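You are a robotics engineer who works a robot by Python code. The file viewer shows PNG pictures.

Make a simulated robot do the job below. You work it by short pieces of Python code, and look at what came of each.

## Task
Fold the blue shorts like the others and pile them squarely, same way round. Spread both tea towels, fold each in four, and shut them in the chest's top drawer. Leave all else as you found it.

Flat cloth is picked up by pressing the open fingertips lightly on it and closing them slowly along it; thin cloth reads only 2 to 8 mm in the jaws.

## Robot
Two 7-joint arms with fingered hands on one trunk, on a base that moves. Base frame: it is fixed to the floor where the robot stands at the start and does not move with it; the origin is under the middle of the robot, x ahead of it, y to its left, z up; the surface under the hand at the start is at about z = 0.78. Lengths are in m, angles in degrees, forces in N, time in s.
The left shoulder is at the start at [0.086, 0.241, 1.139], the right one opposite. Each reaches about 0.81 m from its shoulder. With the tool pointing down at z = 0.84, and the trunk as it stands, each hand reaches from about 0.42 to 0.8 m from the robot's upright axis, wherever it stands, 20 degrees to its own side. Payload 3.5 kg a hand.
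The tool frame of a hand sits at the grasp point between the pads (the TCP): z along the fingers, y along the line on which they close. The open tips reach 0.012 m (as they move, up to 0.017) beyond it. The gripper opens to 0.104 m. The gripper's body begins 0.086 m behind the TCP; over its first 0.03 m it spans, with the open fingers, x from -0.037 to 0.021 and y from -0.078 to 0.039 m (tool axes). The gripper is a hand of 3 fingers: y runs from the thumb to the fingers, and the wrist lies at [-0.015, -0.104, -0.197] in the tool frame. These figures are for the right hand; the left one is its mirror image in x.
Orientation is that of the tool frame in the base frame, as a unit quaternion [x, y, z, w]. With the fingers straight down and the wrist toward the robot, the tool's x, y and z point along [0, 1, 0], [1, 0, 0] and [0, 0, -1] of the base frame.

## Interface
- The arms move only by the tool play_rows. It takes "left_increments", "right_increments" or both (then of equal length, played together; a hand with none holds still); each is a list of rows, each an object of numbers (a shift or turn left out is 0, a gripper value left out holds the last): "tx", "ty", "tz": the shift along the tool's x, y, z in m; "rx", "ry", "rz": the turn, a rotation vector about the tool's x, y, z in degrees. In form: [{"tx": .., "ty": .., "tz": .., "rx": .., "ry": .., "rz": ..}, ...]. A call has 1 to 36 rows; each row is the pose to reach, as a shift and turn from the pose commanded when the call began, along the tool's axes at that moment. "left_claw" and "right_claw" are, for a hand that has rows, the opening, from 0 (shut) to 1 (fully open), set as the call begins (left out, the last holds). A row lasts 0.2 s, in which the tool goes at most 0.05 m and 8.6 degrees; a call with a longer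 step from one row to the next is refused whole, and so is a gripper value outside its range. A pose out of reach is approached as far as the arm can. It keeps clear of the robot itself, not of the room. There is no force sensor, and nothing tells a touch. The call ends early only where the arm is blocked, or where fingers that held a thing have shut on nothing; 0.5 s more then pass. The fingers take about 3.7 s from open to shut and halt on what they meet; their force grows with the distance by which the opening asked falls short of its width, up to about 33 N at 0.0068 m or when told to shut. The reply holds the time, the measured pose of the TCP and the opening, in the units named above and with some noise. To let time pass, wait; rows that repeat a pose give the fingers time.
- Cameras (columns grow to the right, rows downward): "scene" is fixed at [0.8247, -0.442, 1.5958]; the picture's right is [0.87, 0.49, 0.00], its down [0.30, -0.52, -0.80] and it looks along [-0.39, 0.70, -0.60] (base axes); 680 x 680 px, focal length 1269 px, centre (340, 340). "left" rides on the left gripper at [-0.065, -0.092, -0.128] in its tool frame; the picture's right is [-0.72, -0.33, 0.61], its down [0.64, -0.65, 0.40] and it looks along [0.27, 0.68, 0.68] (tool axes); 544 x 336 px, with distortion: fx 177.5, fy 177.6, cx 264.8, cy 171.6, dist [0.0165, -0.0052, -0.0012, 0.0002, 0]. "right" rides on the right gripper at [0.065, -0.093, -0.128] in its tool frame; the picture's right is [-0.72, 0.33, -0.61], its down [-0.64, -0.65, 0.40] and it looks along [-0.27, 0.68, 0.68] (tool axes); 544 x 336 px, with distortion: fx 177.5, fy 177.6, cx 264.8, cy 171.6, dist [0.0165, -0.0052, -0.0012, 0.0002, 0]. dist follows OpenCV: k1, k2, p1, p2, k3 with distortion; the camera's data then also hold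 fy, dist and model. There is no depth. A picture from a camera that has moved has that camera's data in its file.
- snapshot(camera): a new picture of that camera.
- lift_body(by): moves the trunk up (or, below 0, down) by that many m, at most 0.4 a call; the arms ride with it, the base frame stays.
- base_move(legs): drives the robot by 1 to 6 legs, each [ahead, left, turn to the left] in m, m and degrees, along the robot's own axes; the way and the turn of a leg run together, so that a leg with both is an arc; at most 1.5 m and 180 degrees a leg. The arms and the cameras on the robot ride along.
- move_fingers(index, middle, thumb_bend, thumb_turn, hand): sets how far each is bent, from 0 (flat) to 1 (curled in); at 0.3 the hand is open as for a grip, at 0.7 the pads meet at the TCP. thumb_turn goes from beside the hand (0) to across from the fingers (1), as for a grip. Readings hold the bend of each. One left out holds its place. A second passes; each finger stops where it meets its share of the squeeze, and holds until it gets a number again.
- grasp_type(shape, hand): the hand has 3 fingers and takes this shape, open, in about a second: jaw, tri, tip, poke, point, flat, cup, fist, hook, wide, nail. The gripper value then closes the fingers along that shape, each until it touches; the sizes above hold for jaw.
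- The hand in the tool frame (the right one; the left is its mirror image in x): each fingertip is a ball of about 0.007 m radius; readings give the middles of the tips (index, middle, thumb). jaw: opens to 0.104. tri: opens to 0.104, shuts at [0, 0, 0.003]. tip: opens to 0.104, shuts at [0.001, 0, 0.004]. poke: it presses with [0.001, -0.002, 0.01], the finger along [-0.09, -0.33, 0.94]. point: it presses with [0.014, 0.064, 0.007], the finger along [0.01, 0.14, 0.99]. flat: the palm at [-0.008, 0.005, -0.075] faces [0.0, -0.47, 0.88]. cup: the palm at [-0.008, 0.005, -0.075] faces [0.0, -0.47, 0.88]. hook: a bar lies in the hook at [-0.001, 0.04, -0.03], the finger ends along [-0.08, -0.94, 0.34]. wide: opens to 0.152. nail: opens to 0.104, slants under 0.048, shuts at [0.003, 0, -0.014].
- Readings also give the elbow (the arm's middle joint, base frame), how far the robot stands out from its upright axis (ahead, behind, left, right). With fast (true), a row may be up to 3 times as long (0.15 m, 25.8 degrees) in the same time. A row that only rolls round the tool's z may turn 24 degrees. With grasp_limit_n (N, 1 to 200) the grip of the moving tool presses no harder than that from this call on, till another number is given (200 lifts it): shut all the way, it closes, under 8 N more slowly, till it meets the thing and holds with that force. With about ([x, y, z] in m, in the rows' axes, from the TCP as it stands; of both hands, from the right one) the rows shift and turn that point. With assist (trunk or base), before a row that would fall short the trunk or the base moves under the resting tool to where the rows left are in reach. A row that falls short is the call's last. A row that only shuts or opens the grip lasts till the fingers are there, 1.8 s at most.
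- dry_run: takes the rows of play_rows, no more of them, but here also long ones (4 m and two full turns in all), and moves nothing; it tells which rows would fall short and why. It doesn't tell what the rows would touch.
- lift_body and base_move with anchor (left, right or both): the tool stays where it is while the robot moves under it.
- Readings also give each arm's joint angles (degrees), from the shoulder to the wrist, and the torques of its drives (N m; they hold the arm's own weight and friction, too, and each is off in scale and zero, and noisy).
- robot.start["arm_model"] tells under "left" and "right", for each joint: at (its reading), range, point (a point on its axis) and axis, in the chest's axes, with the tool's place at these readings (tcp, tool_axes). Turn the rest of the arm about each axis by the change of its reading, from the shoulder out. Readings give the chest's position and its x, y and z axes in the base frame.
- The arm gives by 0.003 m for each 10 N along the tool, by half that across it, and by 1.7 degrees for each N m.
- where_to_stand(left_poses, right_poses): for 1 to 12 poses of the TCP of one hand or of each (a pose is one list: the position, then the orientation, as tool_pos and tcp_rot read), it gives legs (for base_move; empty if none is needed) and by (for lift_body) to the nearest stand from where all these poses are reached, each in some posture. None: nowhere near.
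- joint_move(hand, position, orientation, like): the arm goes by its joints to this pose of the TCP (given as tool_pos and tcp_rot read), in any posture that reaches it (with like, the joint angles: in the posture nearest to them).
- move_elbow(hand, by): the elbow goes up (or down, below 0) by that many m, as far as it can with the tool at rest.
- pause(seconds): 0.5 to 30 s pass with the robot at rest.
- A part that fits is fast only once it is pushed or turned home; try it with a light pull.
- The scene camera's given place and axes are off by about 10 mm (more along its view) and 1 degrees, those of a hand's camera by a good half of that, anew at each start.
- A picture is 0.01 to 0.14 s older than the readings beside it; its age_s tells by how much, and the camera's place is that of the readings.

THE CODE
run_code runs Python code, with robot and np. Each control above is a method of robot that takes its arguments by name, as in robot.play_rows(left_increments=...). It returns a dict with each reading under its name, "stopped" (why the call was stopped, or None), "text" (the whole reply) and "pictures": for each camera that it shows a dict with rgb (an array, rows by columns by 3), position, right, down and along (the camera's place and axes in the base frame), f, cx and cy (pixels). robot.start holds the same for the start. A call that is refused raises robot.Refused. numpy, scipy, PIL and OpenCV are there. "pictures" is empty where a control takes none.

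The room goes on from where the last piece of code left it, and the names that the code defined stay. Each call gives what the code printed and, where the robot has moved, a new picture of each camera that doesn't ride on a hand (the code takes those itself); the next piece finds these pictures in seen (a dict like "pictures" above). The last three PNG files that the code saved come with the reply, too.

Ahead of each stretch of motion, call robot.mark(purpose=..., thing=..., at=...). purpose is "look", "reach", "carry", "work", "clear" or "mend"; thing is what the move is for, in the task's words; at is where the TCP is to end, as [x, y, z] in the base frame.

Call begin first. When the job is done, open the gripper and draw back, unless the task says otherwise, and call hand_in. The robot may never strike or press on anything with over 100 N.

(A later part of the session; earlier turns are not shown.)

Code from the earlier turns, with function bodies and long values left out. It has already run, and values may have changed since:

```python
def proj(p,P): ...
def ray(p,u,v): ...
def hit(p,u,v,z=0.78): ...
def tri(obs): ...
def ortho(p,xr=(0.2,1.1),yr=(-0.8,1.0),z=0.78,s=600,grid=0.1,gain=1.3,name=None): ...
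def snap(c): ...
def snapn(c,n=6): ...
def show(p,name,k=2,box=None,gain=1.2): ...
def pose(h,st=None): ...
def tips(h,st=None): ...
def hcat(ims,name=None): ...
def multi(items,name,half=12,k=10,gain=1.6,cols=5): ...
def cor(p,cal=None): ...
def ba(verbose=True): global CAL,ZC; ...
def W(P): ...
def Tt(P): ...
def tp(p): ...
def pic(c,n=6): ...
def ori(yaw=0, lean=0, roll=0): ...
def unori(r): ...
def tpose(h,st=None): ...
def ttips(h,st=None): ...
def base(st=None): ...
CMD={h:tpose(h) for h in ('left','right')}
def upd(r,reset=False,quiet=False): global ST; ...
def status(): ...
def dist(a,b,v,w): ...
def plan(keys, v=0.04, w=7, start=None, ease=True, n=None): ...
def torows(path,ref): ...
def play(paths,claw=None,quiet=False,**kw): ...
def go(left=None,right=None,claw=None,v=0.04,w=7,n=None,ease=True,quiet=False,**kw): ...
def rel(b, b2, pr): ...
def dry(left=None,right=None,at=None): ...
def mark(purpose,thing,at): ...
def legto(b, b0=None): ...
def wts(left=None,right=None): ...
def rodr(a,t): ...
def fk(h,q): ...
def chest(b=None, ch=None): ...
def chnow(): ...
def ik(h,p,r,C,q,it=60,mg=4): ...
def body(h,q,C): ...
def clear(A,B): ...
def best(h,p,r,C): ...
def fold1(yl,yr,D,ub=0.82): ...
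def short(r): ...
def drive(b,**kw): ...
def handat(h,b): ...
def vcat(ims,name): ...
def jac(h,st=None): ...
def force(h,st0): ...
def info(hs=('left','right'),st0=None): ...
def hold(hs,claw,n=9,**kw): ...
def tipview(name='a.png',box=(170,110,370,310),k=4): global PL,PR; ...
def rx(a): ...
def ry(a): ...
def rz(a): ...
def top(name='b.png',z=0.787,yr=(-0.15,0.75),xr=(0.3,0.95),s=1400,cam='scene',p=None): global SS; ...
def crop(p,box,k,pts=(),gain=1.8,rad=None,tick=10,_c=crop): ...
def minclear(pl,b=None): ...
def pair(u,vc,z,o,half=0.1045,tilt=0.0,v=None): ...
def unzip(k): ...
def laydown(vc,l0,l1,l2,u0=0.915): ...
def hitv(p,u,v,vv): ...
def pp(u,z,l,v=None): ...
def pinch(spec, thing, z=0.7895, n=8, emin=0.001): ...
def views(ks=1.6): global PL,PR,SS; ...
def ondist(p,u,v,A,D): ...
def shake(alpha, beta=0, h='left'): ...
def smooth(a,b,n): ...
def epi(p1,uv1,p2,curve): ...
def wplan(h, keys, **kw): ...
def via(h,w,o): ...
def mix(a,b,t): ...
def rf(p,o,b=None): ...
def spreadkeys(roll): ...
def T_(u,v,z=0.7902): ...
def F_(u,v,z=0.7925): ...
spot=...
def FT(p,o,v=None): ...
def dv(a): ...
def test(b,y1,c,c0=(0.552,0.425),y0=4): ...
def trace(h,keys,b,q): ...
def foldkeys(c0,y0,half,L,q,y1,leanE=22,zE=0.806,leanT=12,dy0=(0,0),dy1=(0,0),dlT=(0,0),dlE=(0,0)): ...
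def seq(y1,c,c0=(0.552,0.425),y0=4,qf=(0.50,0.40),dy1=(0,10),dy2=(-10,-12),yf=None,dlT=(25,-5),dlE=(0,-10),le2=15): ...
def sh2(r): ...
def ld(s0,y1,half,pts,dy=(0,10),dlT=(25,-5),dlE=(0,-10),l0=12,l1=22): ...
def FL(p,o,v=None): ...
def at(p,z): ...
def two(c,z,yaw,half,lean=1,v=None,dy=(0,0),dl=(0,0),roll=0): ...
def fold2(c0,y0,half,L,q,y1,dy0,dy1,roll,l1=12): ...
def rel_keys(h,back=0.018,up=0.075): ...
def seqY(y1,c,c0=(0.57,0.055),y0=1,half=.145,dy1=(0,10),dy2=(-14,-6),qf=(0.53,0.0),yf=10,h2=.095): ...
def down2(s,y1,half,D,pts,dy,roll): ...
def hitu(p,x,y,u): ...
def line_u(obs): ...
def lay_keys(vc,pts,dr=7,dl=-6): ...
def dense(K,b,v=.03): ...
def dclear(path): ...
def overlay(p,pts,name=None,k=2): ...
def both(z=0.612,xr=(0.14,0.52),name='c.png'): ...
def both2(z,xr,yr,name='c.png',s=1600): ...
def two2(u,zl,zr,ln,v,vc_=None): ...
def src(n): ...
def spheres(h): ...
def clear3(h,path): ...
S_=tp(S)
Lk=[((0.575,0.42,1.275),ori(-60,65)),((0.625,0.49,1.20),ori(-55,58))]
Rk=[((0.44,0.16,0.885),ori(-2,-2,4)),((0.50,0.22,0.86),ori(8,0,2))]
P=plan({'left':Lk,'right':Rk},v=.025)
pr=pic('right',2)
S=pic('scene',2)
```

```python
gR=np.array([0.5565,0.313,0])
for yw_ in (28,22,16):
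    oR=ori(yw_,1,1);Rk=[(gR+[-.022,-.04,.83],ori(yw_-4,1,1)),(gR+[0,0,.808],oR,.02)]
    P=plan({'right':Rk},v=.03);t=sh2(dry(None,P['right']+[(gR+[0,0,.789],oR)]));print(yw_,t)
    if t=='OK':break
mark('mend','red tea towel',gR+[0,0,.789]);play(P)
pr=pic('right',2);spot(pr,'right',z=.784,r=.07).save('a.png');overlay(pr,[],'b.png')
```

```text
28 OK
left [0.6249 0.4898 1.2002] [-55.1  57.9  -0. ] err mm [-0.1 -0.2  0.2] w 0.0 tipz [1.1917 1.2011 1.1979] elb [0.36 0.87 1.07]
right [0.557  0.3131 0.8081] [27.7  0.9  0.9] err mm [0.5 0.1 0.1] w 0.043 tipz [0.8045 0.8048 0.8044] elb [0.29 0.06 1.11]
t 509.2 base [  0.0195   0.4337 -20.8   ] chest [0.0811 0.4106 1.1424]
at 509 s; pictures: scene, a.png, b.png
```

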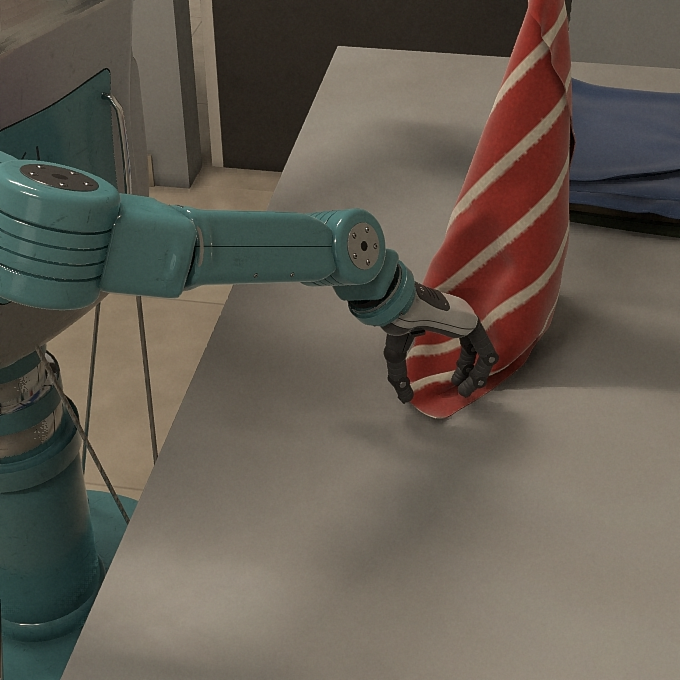

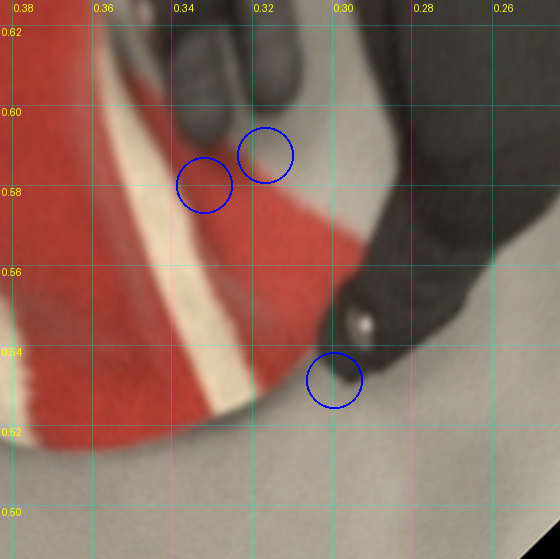

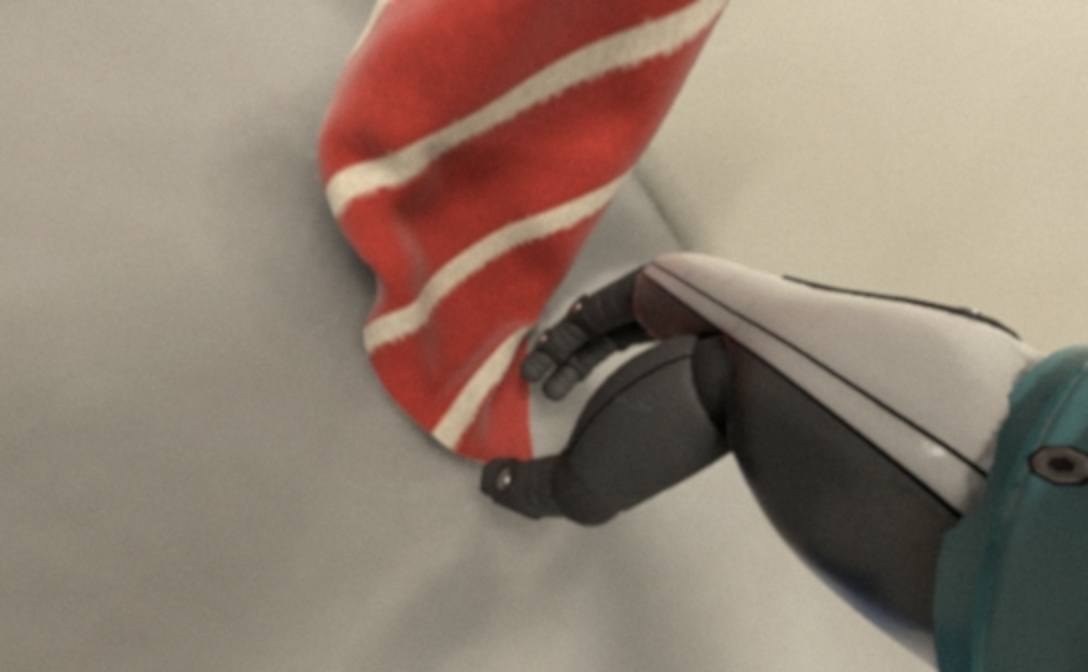

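```python
gR=np.array([0.555,0.3165,0])
ok=pinch({'right':(gR,oR)},'red tea towel',z=0.789,n=8,emin=0.0005);print(ok)
if ok:
    mark('mend','red tea towel',gR+[0,0,.86])
    go(None,[(gR+[0,0,.81],oR,.01),(gR+[0,-.01,.86],ori(26,3,1),.02)]);info(['right'])
pr=pic('right',2);overlay(pr,[],'b.png')
```

```text
right cmdz 0.7890 err [0.4 0.6 3.4] w 0.0432 tips [[29.2, 4.1], [28.7, 3.6], [-29.5, 3.2]] low [0.7819 0.7821 0.7817] F 
  right cmdz 0.7890 err [0.5 0.9 4. ] w 0.0 tips [[2.0, 3.9], [2.5, 3.3], [-8.2, 3.4]] low [0.7822 0.7826 0.7825] F 
True
left [0.6249 0.4898 1.2001] [-55.1  57.9  -0. ] err mm [-0.1 -0.2  0.1] w 0.0 tipz [1.1916 1.201  1.1978] elb [0.36 0.87 1.07]
right [0.5551 0.3073 0.8609] [26.2  3.1  1.2] err mm [0.1 0.8 0.9] w 0.0 tipz [0.8572 0.8575 0.8571] elb [0.28 0.04 1.14]
t 516.1 base [  0.0195   0.4337 -20.8   ] chest [0.081  0.4106 1.1424]
  right cmdz 0.8600 err [0.1 0.8 0.9] w 0.0 tips [[2.0, 3.9], [2.5, 3.3], [-8.2, 3.4]] low [0.8502 0.8505 0.8501] F
at 517 s; pictures: scene, b.png
```

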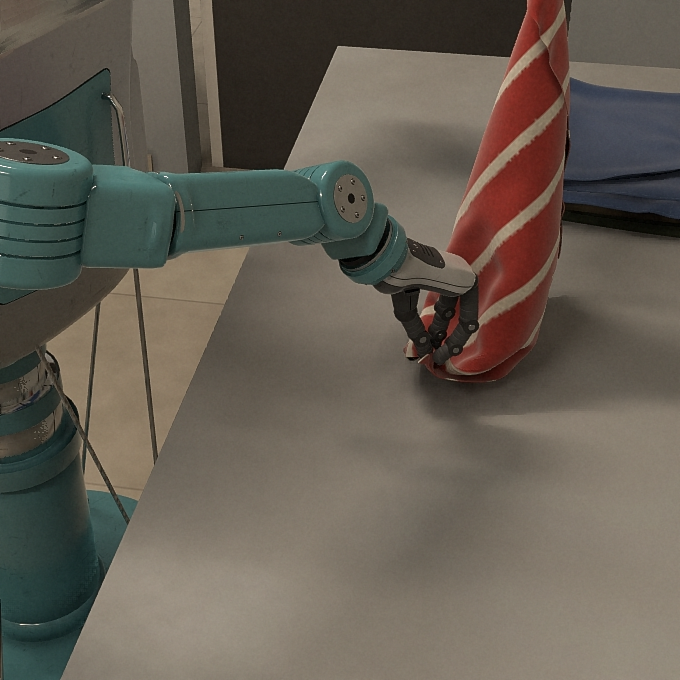

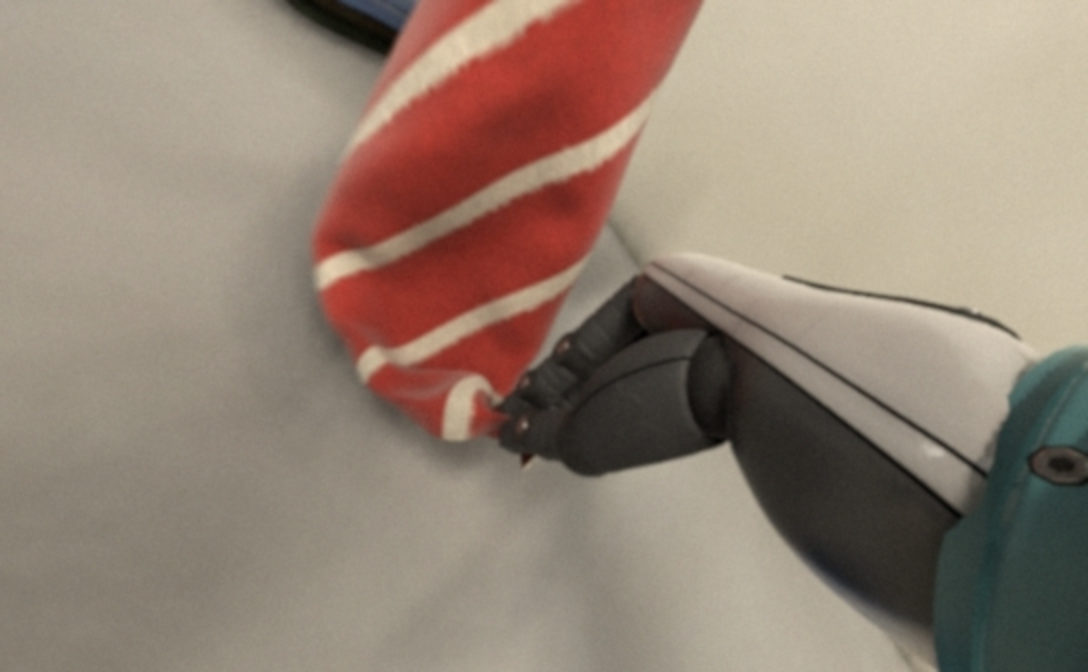

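```python
Rk=[((0.565,0.20,0.96),ori(18,6,1)),((0.60,0.05,1.09),ori(5,12,2))]
Lk=[((0.65,0.50,1.17),ori(-50,54)),((0.68,0.51,1.10),ori(-42,44))]
P=plan({'left':Lk,'right':Rk},v=.035);print(len(P['left']),minclear(P),sh2(dry(P['left'],P['right'])),max(np.linalg.norm(a[0]-b[0]) for a,b in zip(P['left'],P['right'])))
mark('mend','red tea towel',Rk[-1][0]);play(P)
pr=pic('right',1);pl=pic('left',1);overlay(pr,[],'b.png');overlay(pl,[],'a.png')
```

```text
12 0.247 OK 0.4670117771534247
left [0.6798 0.5093 1.1001] [-42.2  44.1   0. ] err mm [-0.2 -0.7  0.1] w 0.0 tipz [1.0937 1.0996 1.0991] elb [0.37 0.85 1.05]
right [0.5998 0.0497 1.0904] [ 5.1 12.1  2. ] err mm [-0.2 -0.3  0.4] w 0.0 tipz [1.0872 1.0873 1.0854] elb [ 0.19 -0.05  1.23]
t 520.6 base [  0.0195   0.4337 -20.8   ] chest [0.081  0.4106 1.1425]
at 522 s; pictures: scene, b.png, a.png
```

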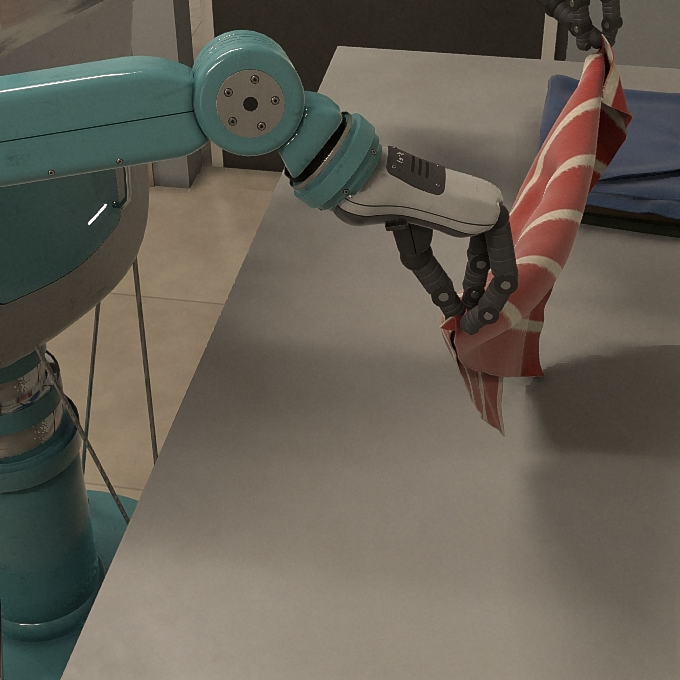

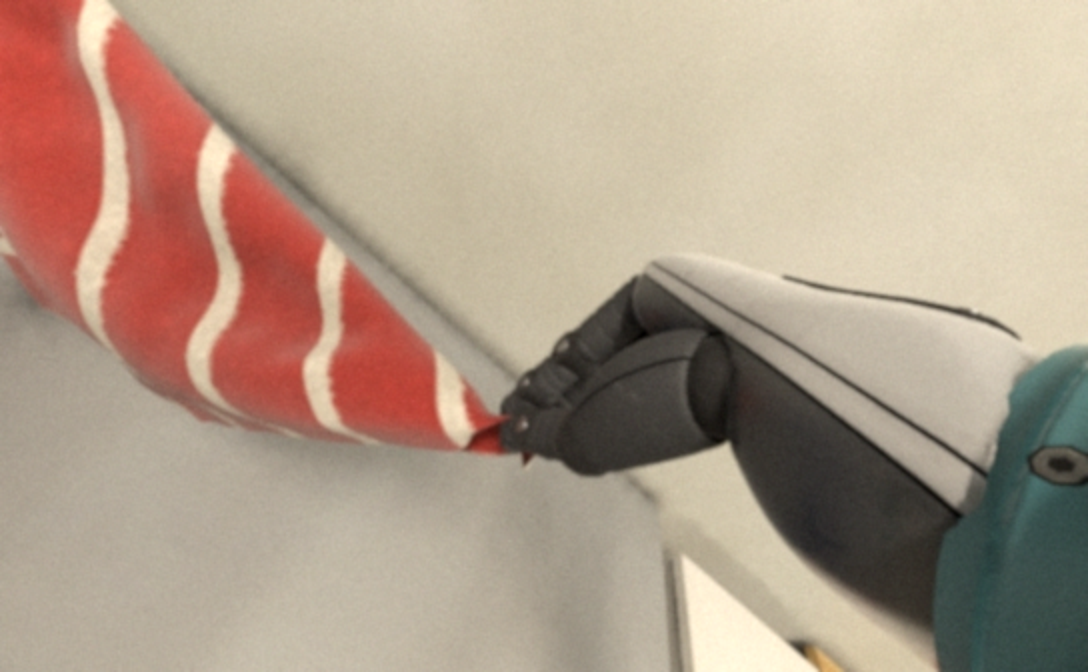

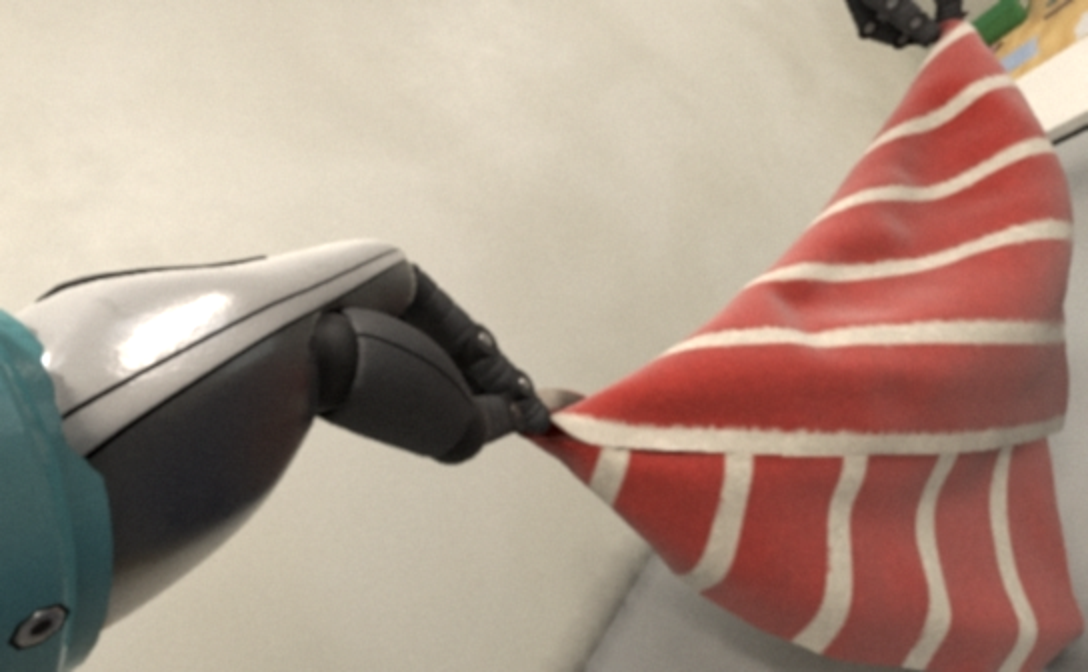

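```python
S=pic('scene',1);print(hitv(tp(S),503,435,0.22),hitv(tp(S),503,435,0.26))
Rk=[((0.555,0.05,1.05),ori(2,10,2)),((0.49,0.055,0.985),ori(-4,7,2)),((0.425,0.065,0.885),ori(-12,4,2))]
Lk=[((0.635,0.515,1.06),ori(-40,38)),((0.565,0.52,0.975),ori(-36,26)),((0.475,0.525,0.83),ori(-32,10))]
P=plan({'left':Lk,'right':Rk},v=.032);print(len(P['left']),minclear(P),sh2(dry(P['left'],P['right'])),max(np.linalg.norm(a[0]-b[0]) for a,b in zip(P['left'],P['right'])))
mark('mend','red tea towel',Lk[-1][0]);play(P)
pr=pic('right',2);pl=pic('left',2);overlay(pr,[],'b.png');overlay(pl,[],'c.png');top('a.png',yr=(0.0,0.6),xr=(0.35,0.8),s=1500,z=.782);
```

```text
[0.6314 0.22   0.8335] [0.6309 0.26   0.7992]
13 0.343 l row 8, 9, 10, 11, 12, 13 (row 8: joint 4 at its end (1 is at the shoulder); short by 0.011 m and 1.0 degrees 0.4728124833883917
clock: 525.0
left_tool_pos: [0.352, 0.6679, 0.9471]
left_tcp_rot: [0.786, 0.587, 0.117, 0.157]
left_grip_width: 0.0
left_shape: jaw
left_bend: [0.75, 0.7, 0.71, 1.0]
left_fingertips: [[-0.0038, -0.0113, -0.002], [0.0106, 0.0043, 0.006], [0.0044, -0.0008, 0.0004]]
left_joint angles: [7.8, 68.7, -1.5, 143.8, 35.3, -57.4, 44.0]
left_joint torques: [5.07, 8.36, 5.22, 1.65, -0.41, 0.63, -0.04]
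left_elbow: [0.008, 0.934, 1.027]
left hand out of reach, approached as far as the arm can: row 8 (row 8: joint 4 at its end (1 is at the shoulder); short by 0.011 m and 1.0 degrees)
right_tool_pos: [0.4262, 0.2053, 0.9594]
right_tcp_rot: [0.625, 0.779, 0.051, 0.02]
right_grip_width: 0.0
right_shape: jaw
ri
left [0.5476 0.5198 0.9471] [-35.2  22.6  -0. ] err mm [0. 0. 0.] w 0.0 tipz [0.9446 0.9432 0.9464] elb [0.31 0.88 1.03]
right [0.4695 0.0578 0.9594] [-6.1  6.   1.9] err mm [0. 0. 0.] w 0.0 tipz [0.9559 0.956  0.955 ] elb [ 0.11 -0.1   1.2 ]
t 525.0 base [  0.0195   0.4337 -20.8   ] chest [0.081  0.4105 1.1428]
at 525 s; pictures: scene, b.png, c.png, a.png
```

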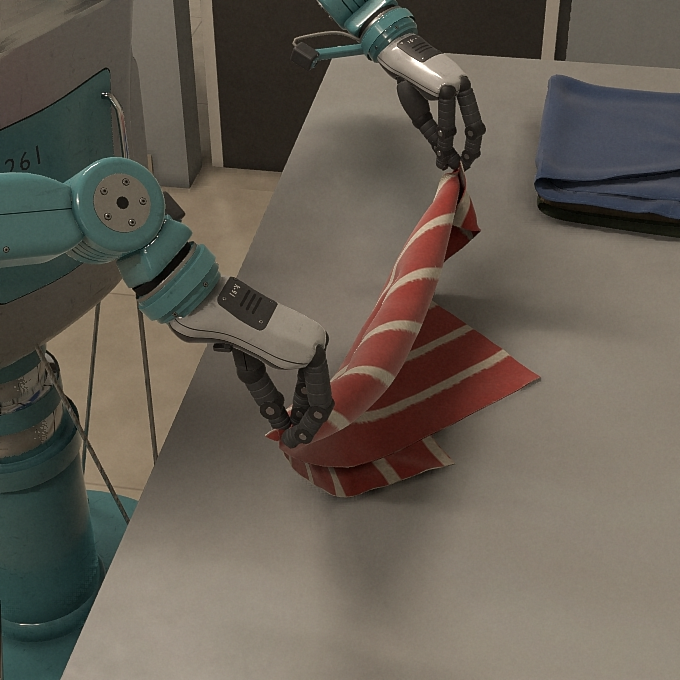

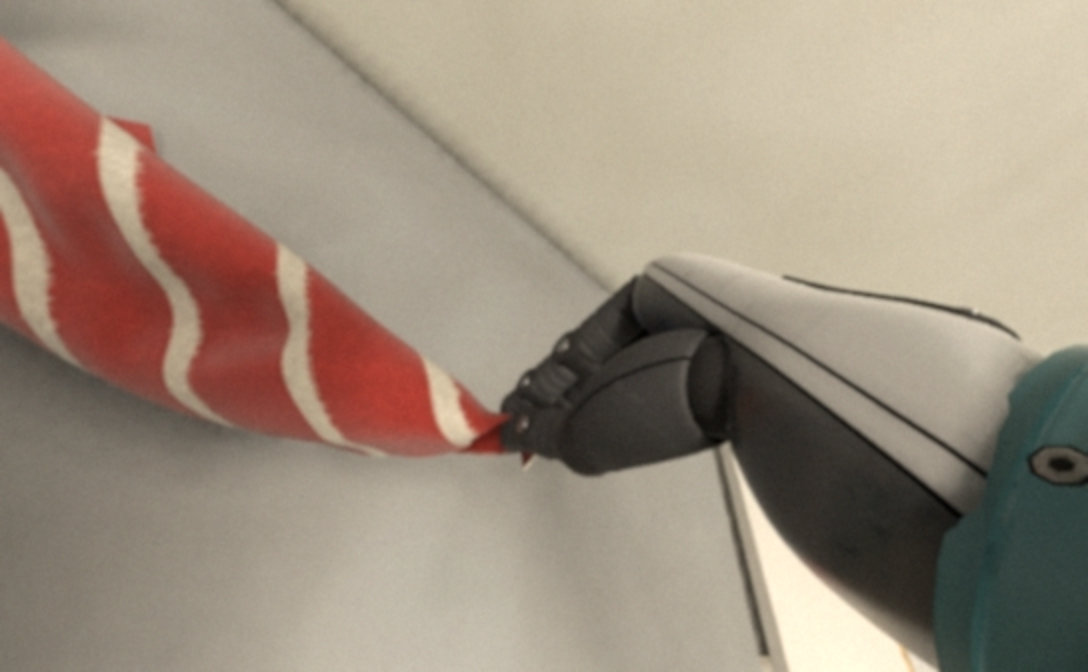

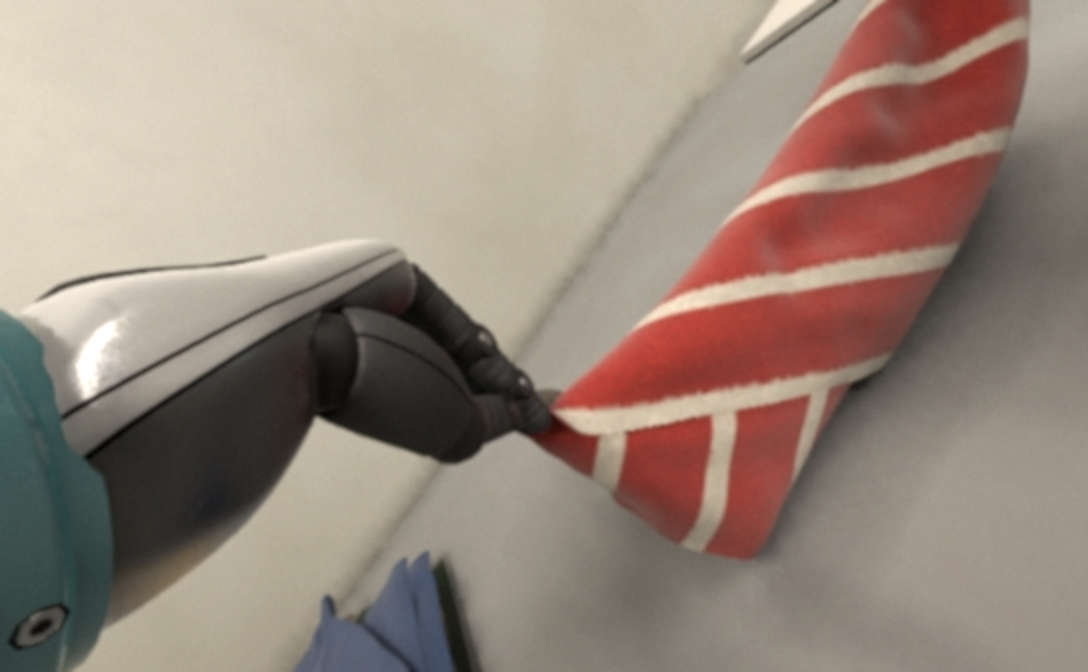

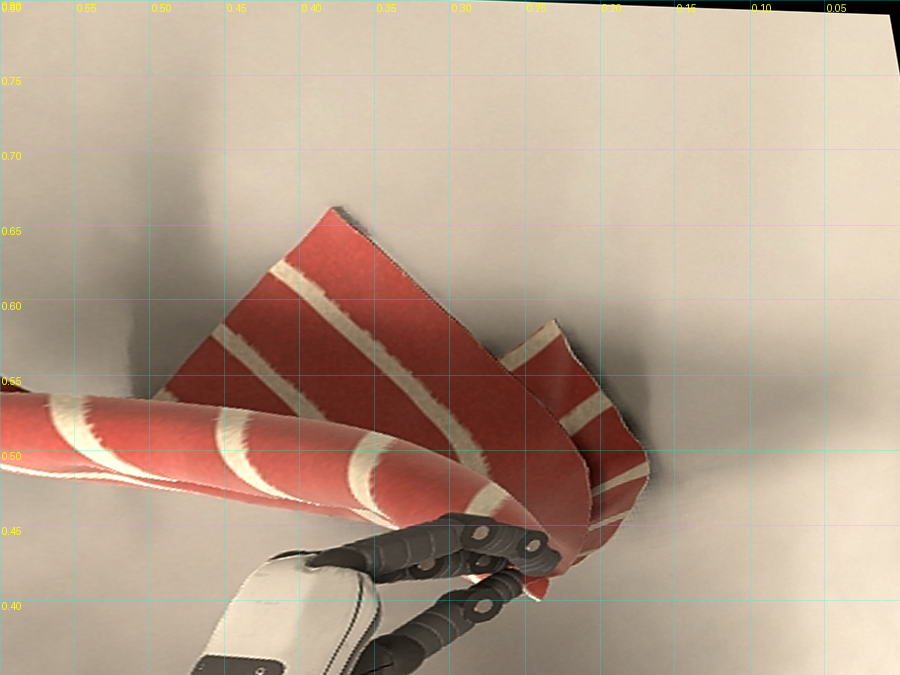

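```python
Rk=[((0.435,0.06,0.915),ori(-10,4,2)),((0.395,0.07,0.865),ori(-16,2,2))]
for Lk in ([((0.52,0.525,0.895),ori(-34,8)),((0.485,0.53,0.825),ori(-30,-6))],[((0.53,0.52,0.895),ori(-34,8)),((0.51,0.52,0.825),ori(-30,-6))]):
    P=plan({'left':Lk,'right':Rk},v=.025);t=sh2(dry(P['left'],P['right']));print(len(P['left']),t)
    if t=='OK':break
if t=='OK':
    mark('mend','red tea towel',Lk[-1][0]);play(P)
    top('a.png',yr=(0.0,0.6),xr=(0.35,0.8),s=1500,z=.782);pl=pic('left',2);overlay(pl,[],'c.png')
```

```text
8 OK
left [0.4841 0.5298 0.8252] [-29.9  -5.9  -0. ] err mm [-0.9 -0.2  0.2] w 0.0 tipz [0.8301 0.8187 0.826 ] elb [0.33 0.84 0.98]
right [0.3957 0.0699 0.8646] [-16.    2.3   2.1] err mm [ 0.7 -0.1 -0.4] w 0.0 tipz [0.861  0.861  0.8605] elb [ 0.1  -0.11  1.15]
t 527.1 base [  0.0195   0.4337 -20.8   ] chest [0.0813 0.4104 1.1415]
at 527 s; pictures: scene, a.png, c.png
```

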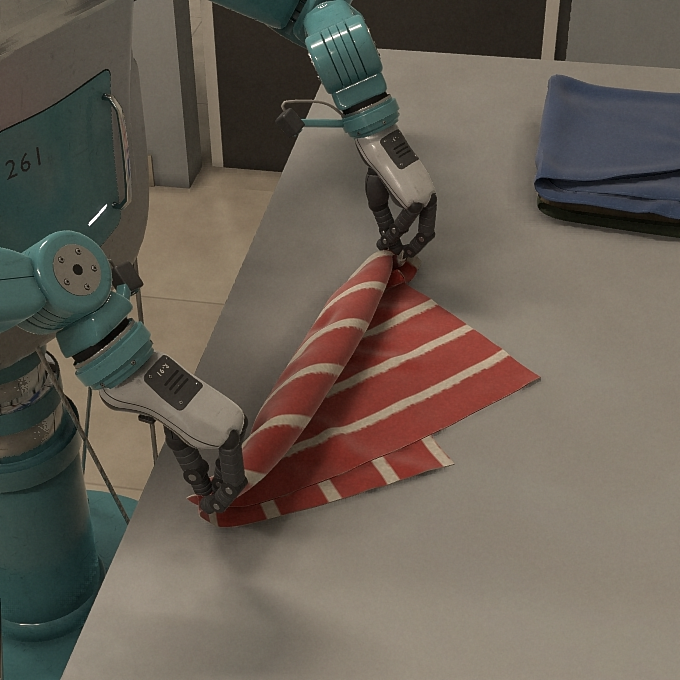

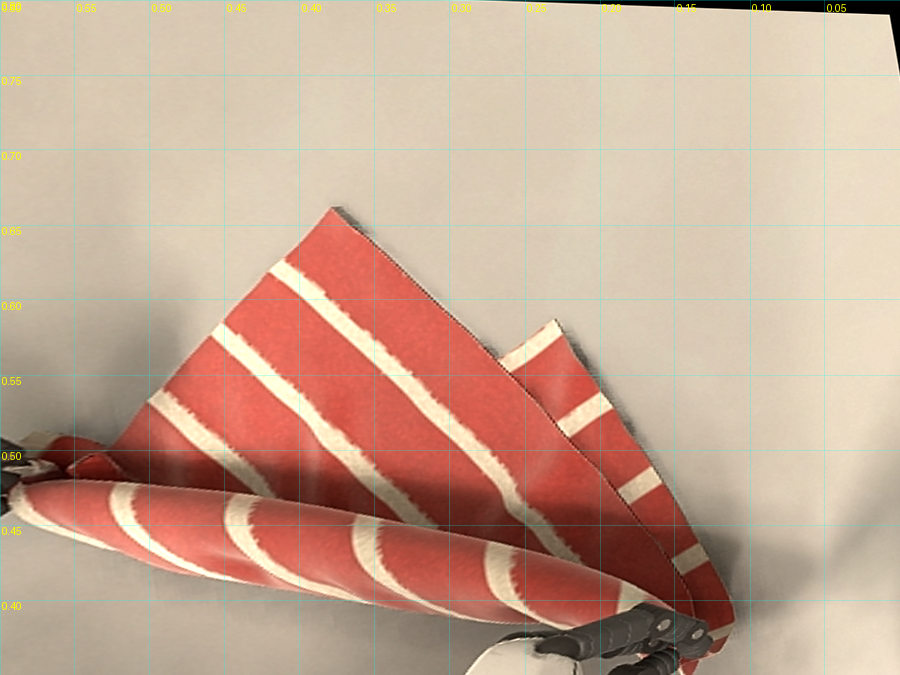

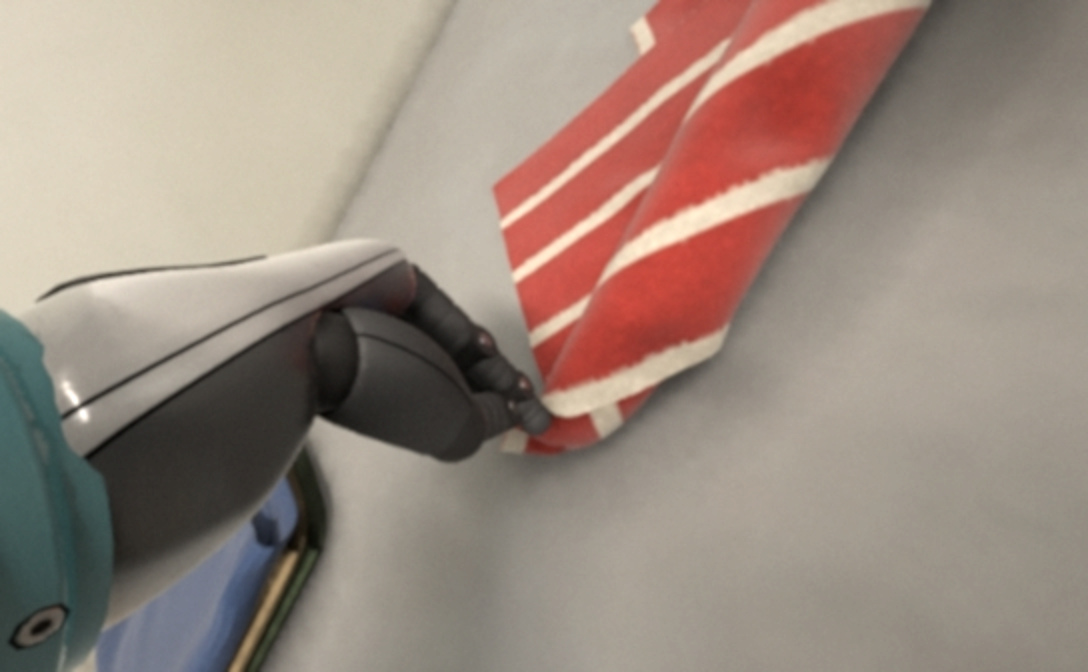

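```python
C1=np.array([0.587,0.229,0]);es=dv(-146);el=dv(127)
gL=C1+es*.031+el*.017;print(gL)
for yw_ in (-146,-135,-125,-115):
    oL=ori(yw_,1,0)
    Lk=[((0.50,0.50,0.89),ori(-50,0)),((0.55,0.36,0.89),ori((yw_-50)/2-10,0)),(gL+[0,0,.83],oL),(gL+[0,0,.789],oL)]
    P=plan({'left':Lk},w=8);print(yw_,len(P['left']),minclear(P),sh2(dry(P['left'],None)))
# lay and fold
def foldR(q,y1,hf,ywl,ywr):
    d=dv(y1);n=dv(y1+90);out=[]
    for s,z,ll,lr in [(-0.02,1.15,30,8),(-0.04,1.275,42,10),(0.03,1.235,40,12),(0.15,1.14,36,16),(0.26,1.02,28,18),(0.21,0.985,26,16),(0.12,0.93,20,12),(0.05,0.86,12,8),(0.012,0.803,6,5)]:
        c=q+d*s+[0,0,z];out.append(((c+n*hf,ori(ywl,ll)),(c-n*hf,ori(ywr,lr,2))))
    return unzip(out)
for y1,q in [(-40,np.array([0.47,0.26,0])),(-45,np.array([0.48,0.25,0]))]:
  for ywl in (-70,-90,-105):
    K=foldR(q,y1,.15,ywl,-25);print(y1,ywl,sh2(dry(K['left'],K['right'])))
```

```text
[0.5511 0.2252 0.    ]
-146 21 0.15 l row 19, 20, 21 (row 19: the arm is stretched; short by 0.019 m and 2.0 degrees
-135 20 0.152 OK
-125 17 0.152 OK
-115 15 0.151 OK
-40 -70 OK
-40 -90 l row 5, 6 (row 5: the arm is stretched; short by 0.088 m and 4.0 degrees
-40 -105 l row 4, 5, 6, 7 (row 4: the arm is stretched; short by 0.016 m and 0.0 degrees
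-45 -70 l row 5 (row 5: the arm is stretched; short by 0.028 m and 1.0 degrees
-45 -90 l row 5, 6, 7 (row 5: the arm is stretched; short by 0.12 m and 6.0 degrees
-45 -105 l row 4, 5, 6, 7 (row 4: the arm is stretched; short by 0.048 m and 1.0 degrees
at 527 s; pictures: scene
```

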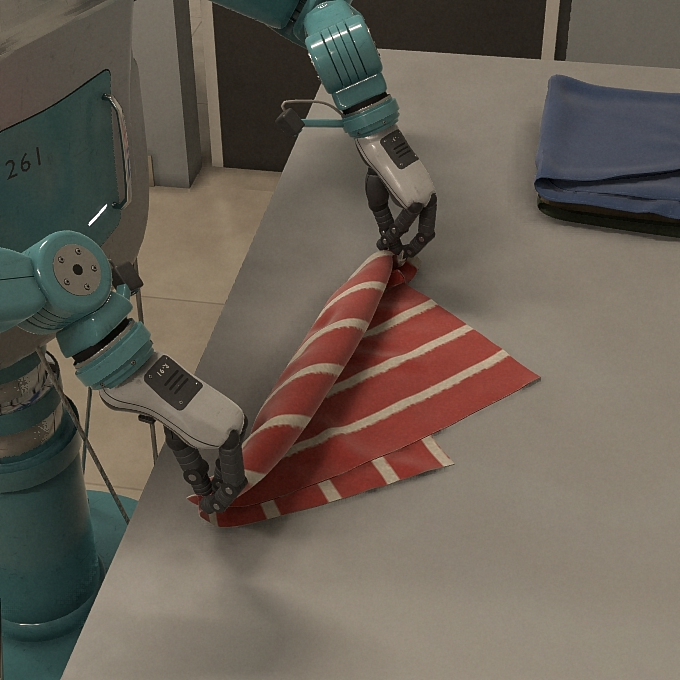

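```python
p0,o0=CMD['left']
Lk=[(p0+[0,0,.003],o0,.0007),(p0+[0.012,-.01,.06],ori(-42,-4),.02)]
P=plan({'left':Lk},ease=False);print(len(P['left']),sh2(dry(P['left'],None)))
mark('mend','red tea towel',gL+[0,0,.789]);play(P,claw={'left':.42});info(['left'])
pl=pic('left',2);overlay(pl,[],'c.png')
```

```text
8 OK
left [0.4965 0.5201 0.885 ] [-42.   -4.   -0.1] err mm [-0.5  0.1  0. ] w 0.044 tipz [0.8791 0.8804 0.8844] elb [0.35 0.84 1.  ]
right [0.3959 0.07   0.8648] [-16.    2.2   2.1] err mm [ 0.9 -0.  -0.2] w 0.0 tipz [0.8612 0.8612 0.8608] elb [ 0.1  -0.11  1.15]
t 530.4 base [  0.0195   0.4337 -20.8   ] chest [0.0813 0.4105 1.1415]
  left cmdz 0.8850 err [-0.5  0.1  0. ] w 0.044 tips [[29.1, 3.9], [28.6, 2.6], [-29.5, 2.7]] low [0.8721 0.8734 0.8774] F
at 531 s; pictures: scene, c.png
```

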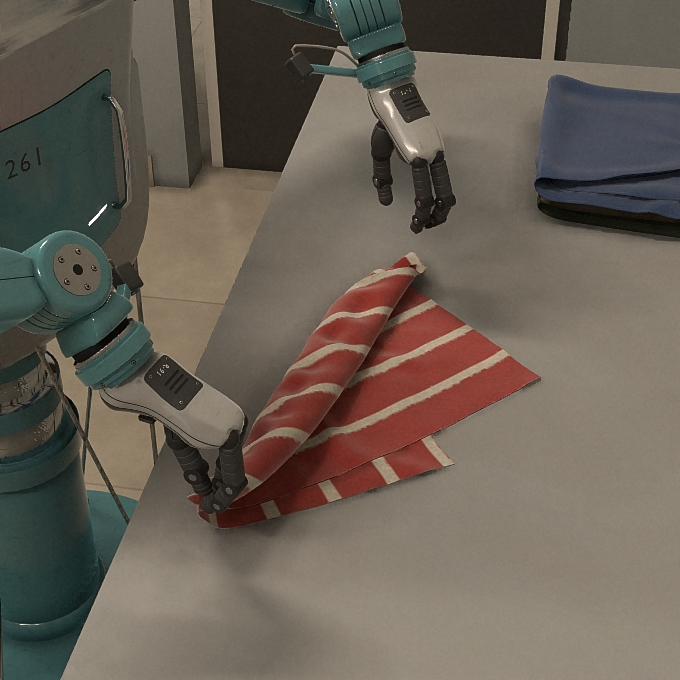

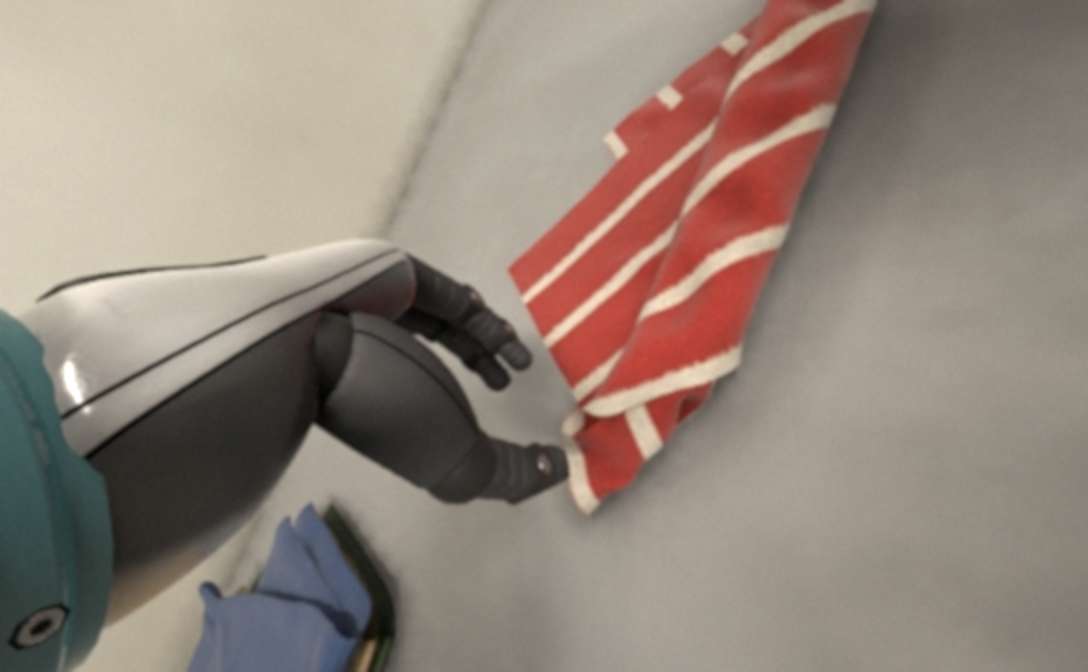

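```python
oL=ori(-128,1,0)
Lk=[((0.55,0.36,0.885),ori(-88,0)),(gL+[0.002,.015,.835],ori(-124,1)),(gL+[0,0,.81],oL,.02)]
P=plan({'left':Lk},w=8);t=sh2(dry(P['left']+[(gL+[0,0,.789],oL)],None));print(len(P['left']),minclear(P),t)
if t=='OK':
    play(P,claw={'left':.38})
    pl=pic('left',3);spot(pl,'left',z=.782,r=.07).save('a.png');overlay(pl,[],'c.png')
```

```text
15 0.156 OK
left [0.5504 0.2249 0.81  ] [-128.2    1.2   -0.1] err mm [-0.7 -0.3  0. ] w 0.0387 tipz [0.8069 0.8068 0.8066] elb [0.44 0.5  1.02]
right [0.396  0.0698 0.8648] [-16.    2.2   2.1] err mm [ 1.  -0.2 -0.2] w 0.0 tipz [0.8612 0.8612 0.8613] elb [ 0.1  -0.11  1.15]
t 534.0 base [  0.0195   0.4337 -20.8   ] chest [0.0813 0.4104 1.1415]
at 534 s; pictures: scene, a.png, c.png
```

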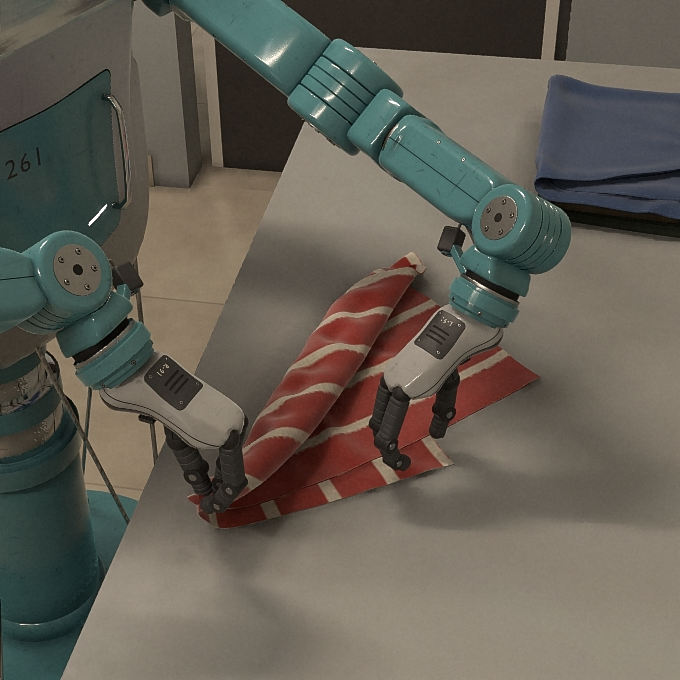

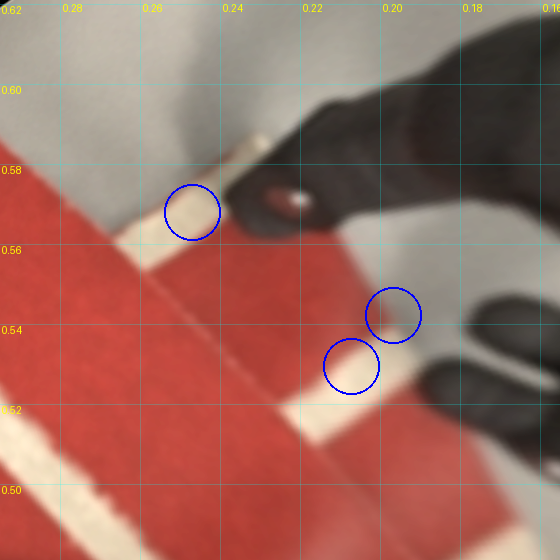

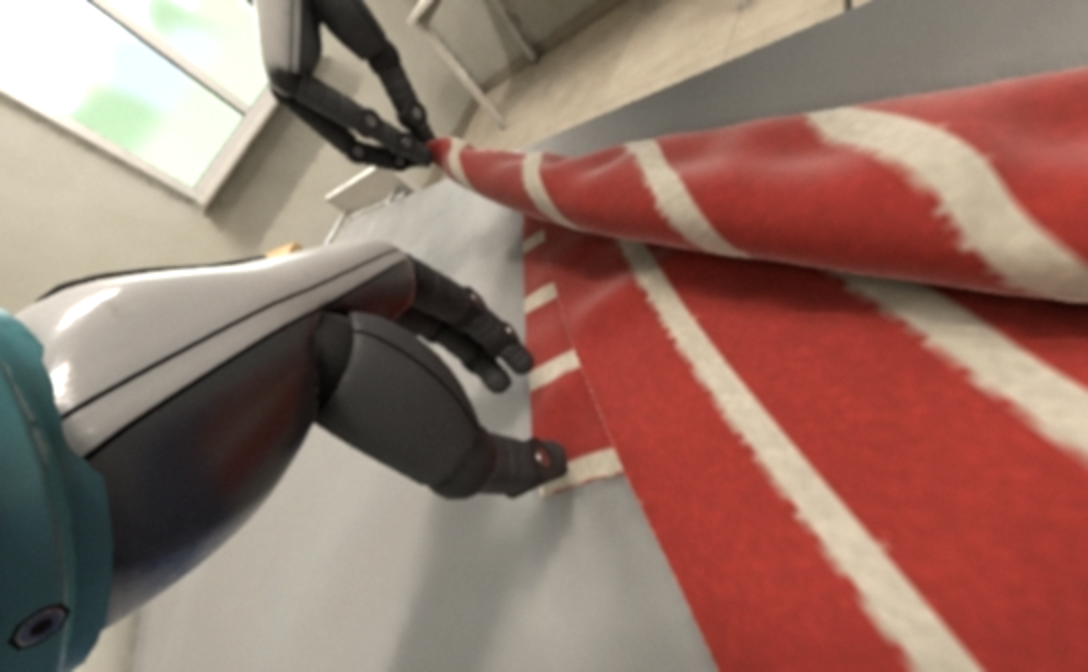

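```python
gL=np.array([0.549,0.2275,0])
ok=pinch({'left':(gL,oL)},'red tea towel',z=0.7895,n=8,emin=0.0005);print(ok)
if ok:
    mark('mend','red tea towel',gL+[0.02,0,.87])
    go([(gL+[0,0,.81],oL,.01),(gL+[0.025,.005,.87],ori(-118,3),.02)],None);info(['left'])
pl=pic('left',2);overlay(pl,[],'c.png')
```

```text
left cmdz 0.7895 err [ 0.  -0.2  2.8] w 0.039 tips [[26.7, 3.7], [27.1, 3.7], [-28.3, 2.8]] low [0.7821 0.7821 0.782 ] F 
  left cmdz 0.7895 err [ 0.1 -0.9  3.7] w 0.0 tips [[-2.8, 3.0], [2.6, 4.8], [-1.3, 3.3]] low [0.7831 0.7815 0.7829] F 
True
left [0.5739 0.2328 0.8703] [-118.2    3.    -0.1] err mm [-0.1  0.3  0.3] w 0.0 tipz [0.8686 0.8657 0.8681] elb [0.45 0.53 1.03]
right [0.3959 0.0699 0.8649] [-16.    2.2   2.1] err mm [ 0.9 -0.1 -0.1] w 0.0 tipz [0.8616 0.8613 0.8614] elb [ 0.1  -0.11  1.15]
t 540.8 base [  0.0195   0.4337 -20.8   ] chest [0.0813 0.4104 1.1415]
  left cmdz 0.8700 err [-0.1  0.3  0.3] w 0.0 tips [[-2.0, 1.6], [2.5, 4.7], [-0.1, 2.2]] low [0.8616 0.8587 0.8611] F
at 541 s; pictures: scene, c.png
```

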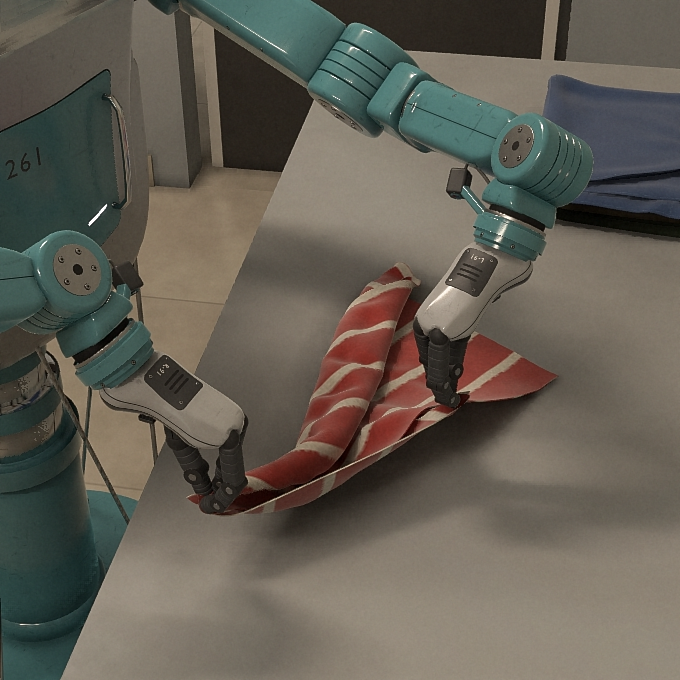

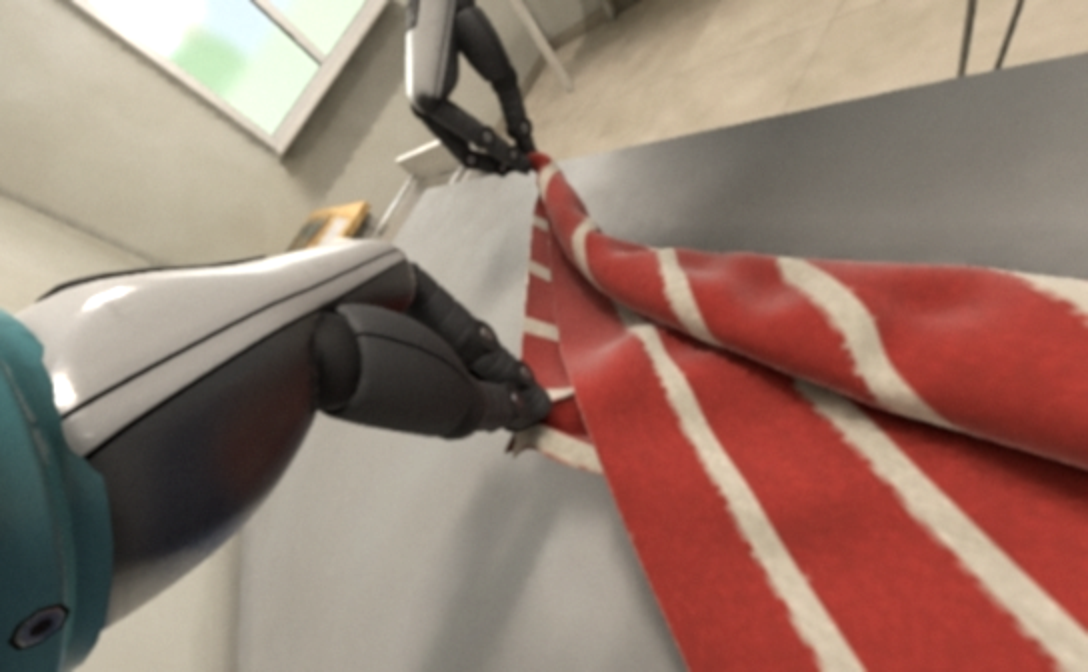

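```python
half=0.121;y1=-40;q=np.array([0.46,0.27,0]);d=dv(y1);nn=dv(y1+90)
def tw(c,z,yl,ll,yr,lr,v=.04,yaw=None):
    n_=nn if yaw is None else dv(yaw+90);c=np.array([c[0],c[1],z])
    return ((c+n_*half,ori(yl,ll),v),(c-n_*half,ori(yr,lr,2),v))
K=unzip([tw((0.478,0.185),0.98,-108,12,-20,4,yaw=-45),tw((0.46,0.25),1.14,-95,28,-24,7,yaw=-42),tw(q-d*.03,1.295,-82,42,-27,10)])
P=plan(K);t=sh2(dry(P['left'],P['right']));print(len(P['left']),minclear(P),t)
if t=='OK':
    mark('mend','red tea towel',K['left'][-1][0]);play(P)
    pr=pic('right',1);pl=pic('left',1);overlay(pr,[],'b.png');overlay(pl,[],'a.png')
```

```text
13 0.177 OK
left [0.5154 0.3826 1.2947] [-82.   42.1   0. ] err mm [ 0.6  0.6 -0.3] w 0.0 tipz [1.2922 1.2929 1.293 ] elb [0.48 0.69 1.11]
right [0.3591 0.1962 1.295 ] [-26.9   9.9   2.1] err mm [-0.2 -0.4  0. ] w 0.0 tipz [1.2922 1.2918 1.2907] elb [0.11 0.01 1.37]
t 544.3 base [  0.0195   0.4337 -20.8   ] chest [0.0815 0.4103 1.1415]
at 546 s; pictures: scene, b.png, a.png
```

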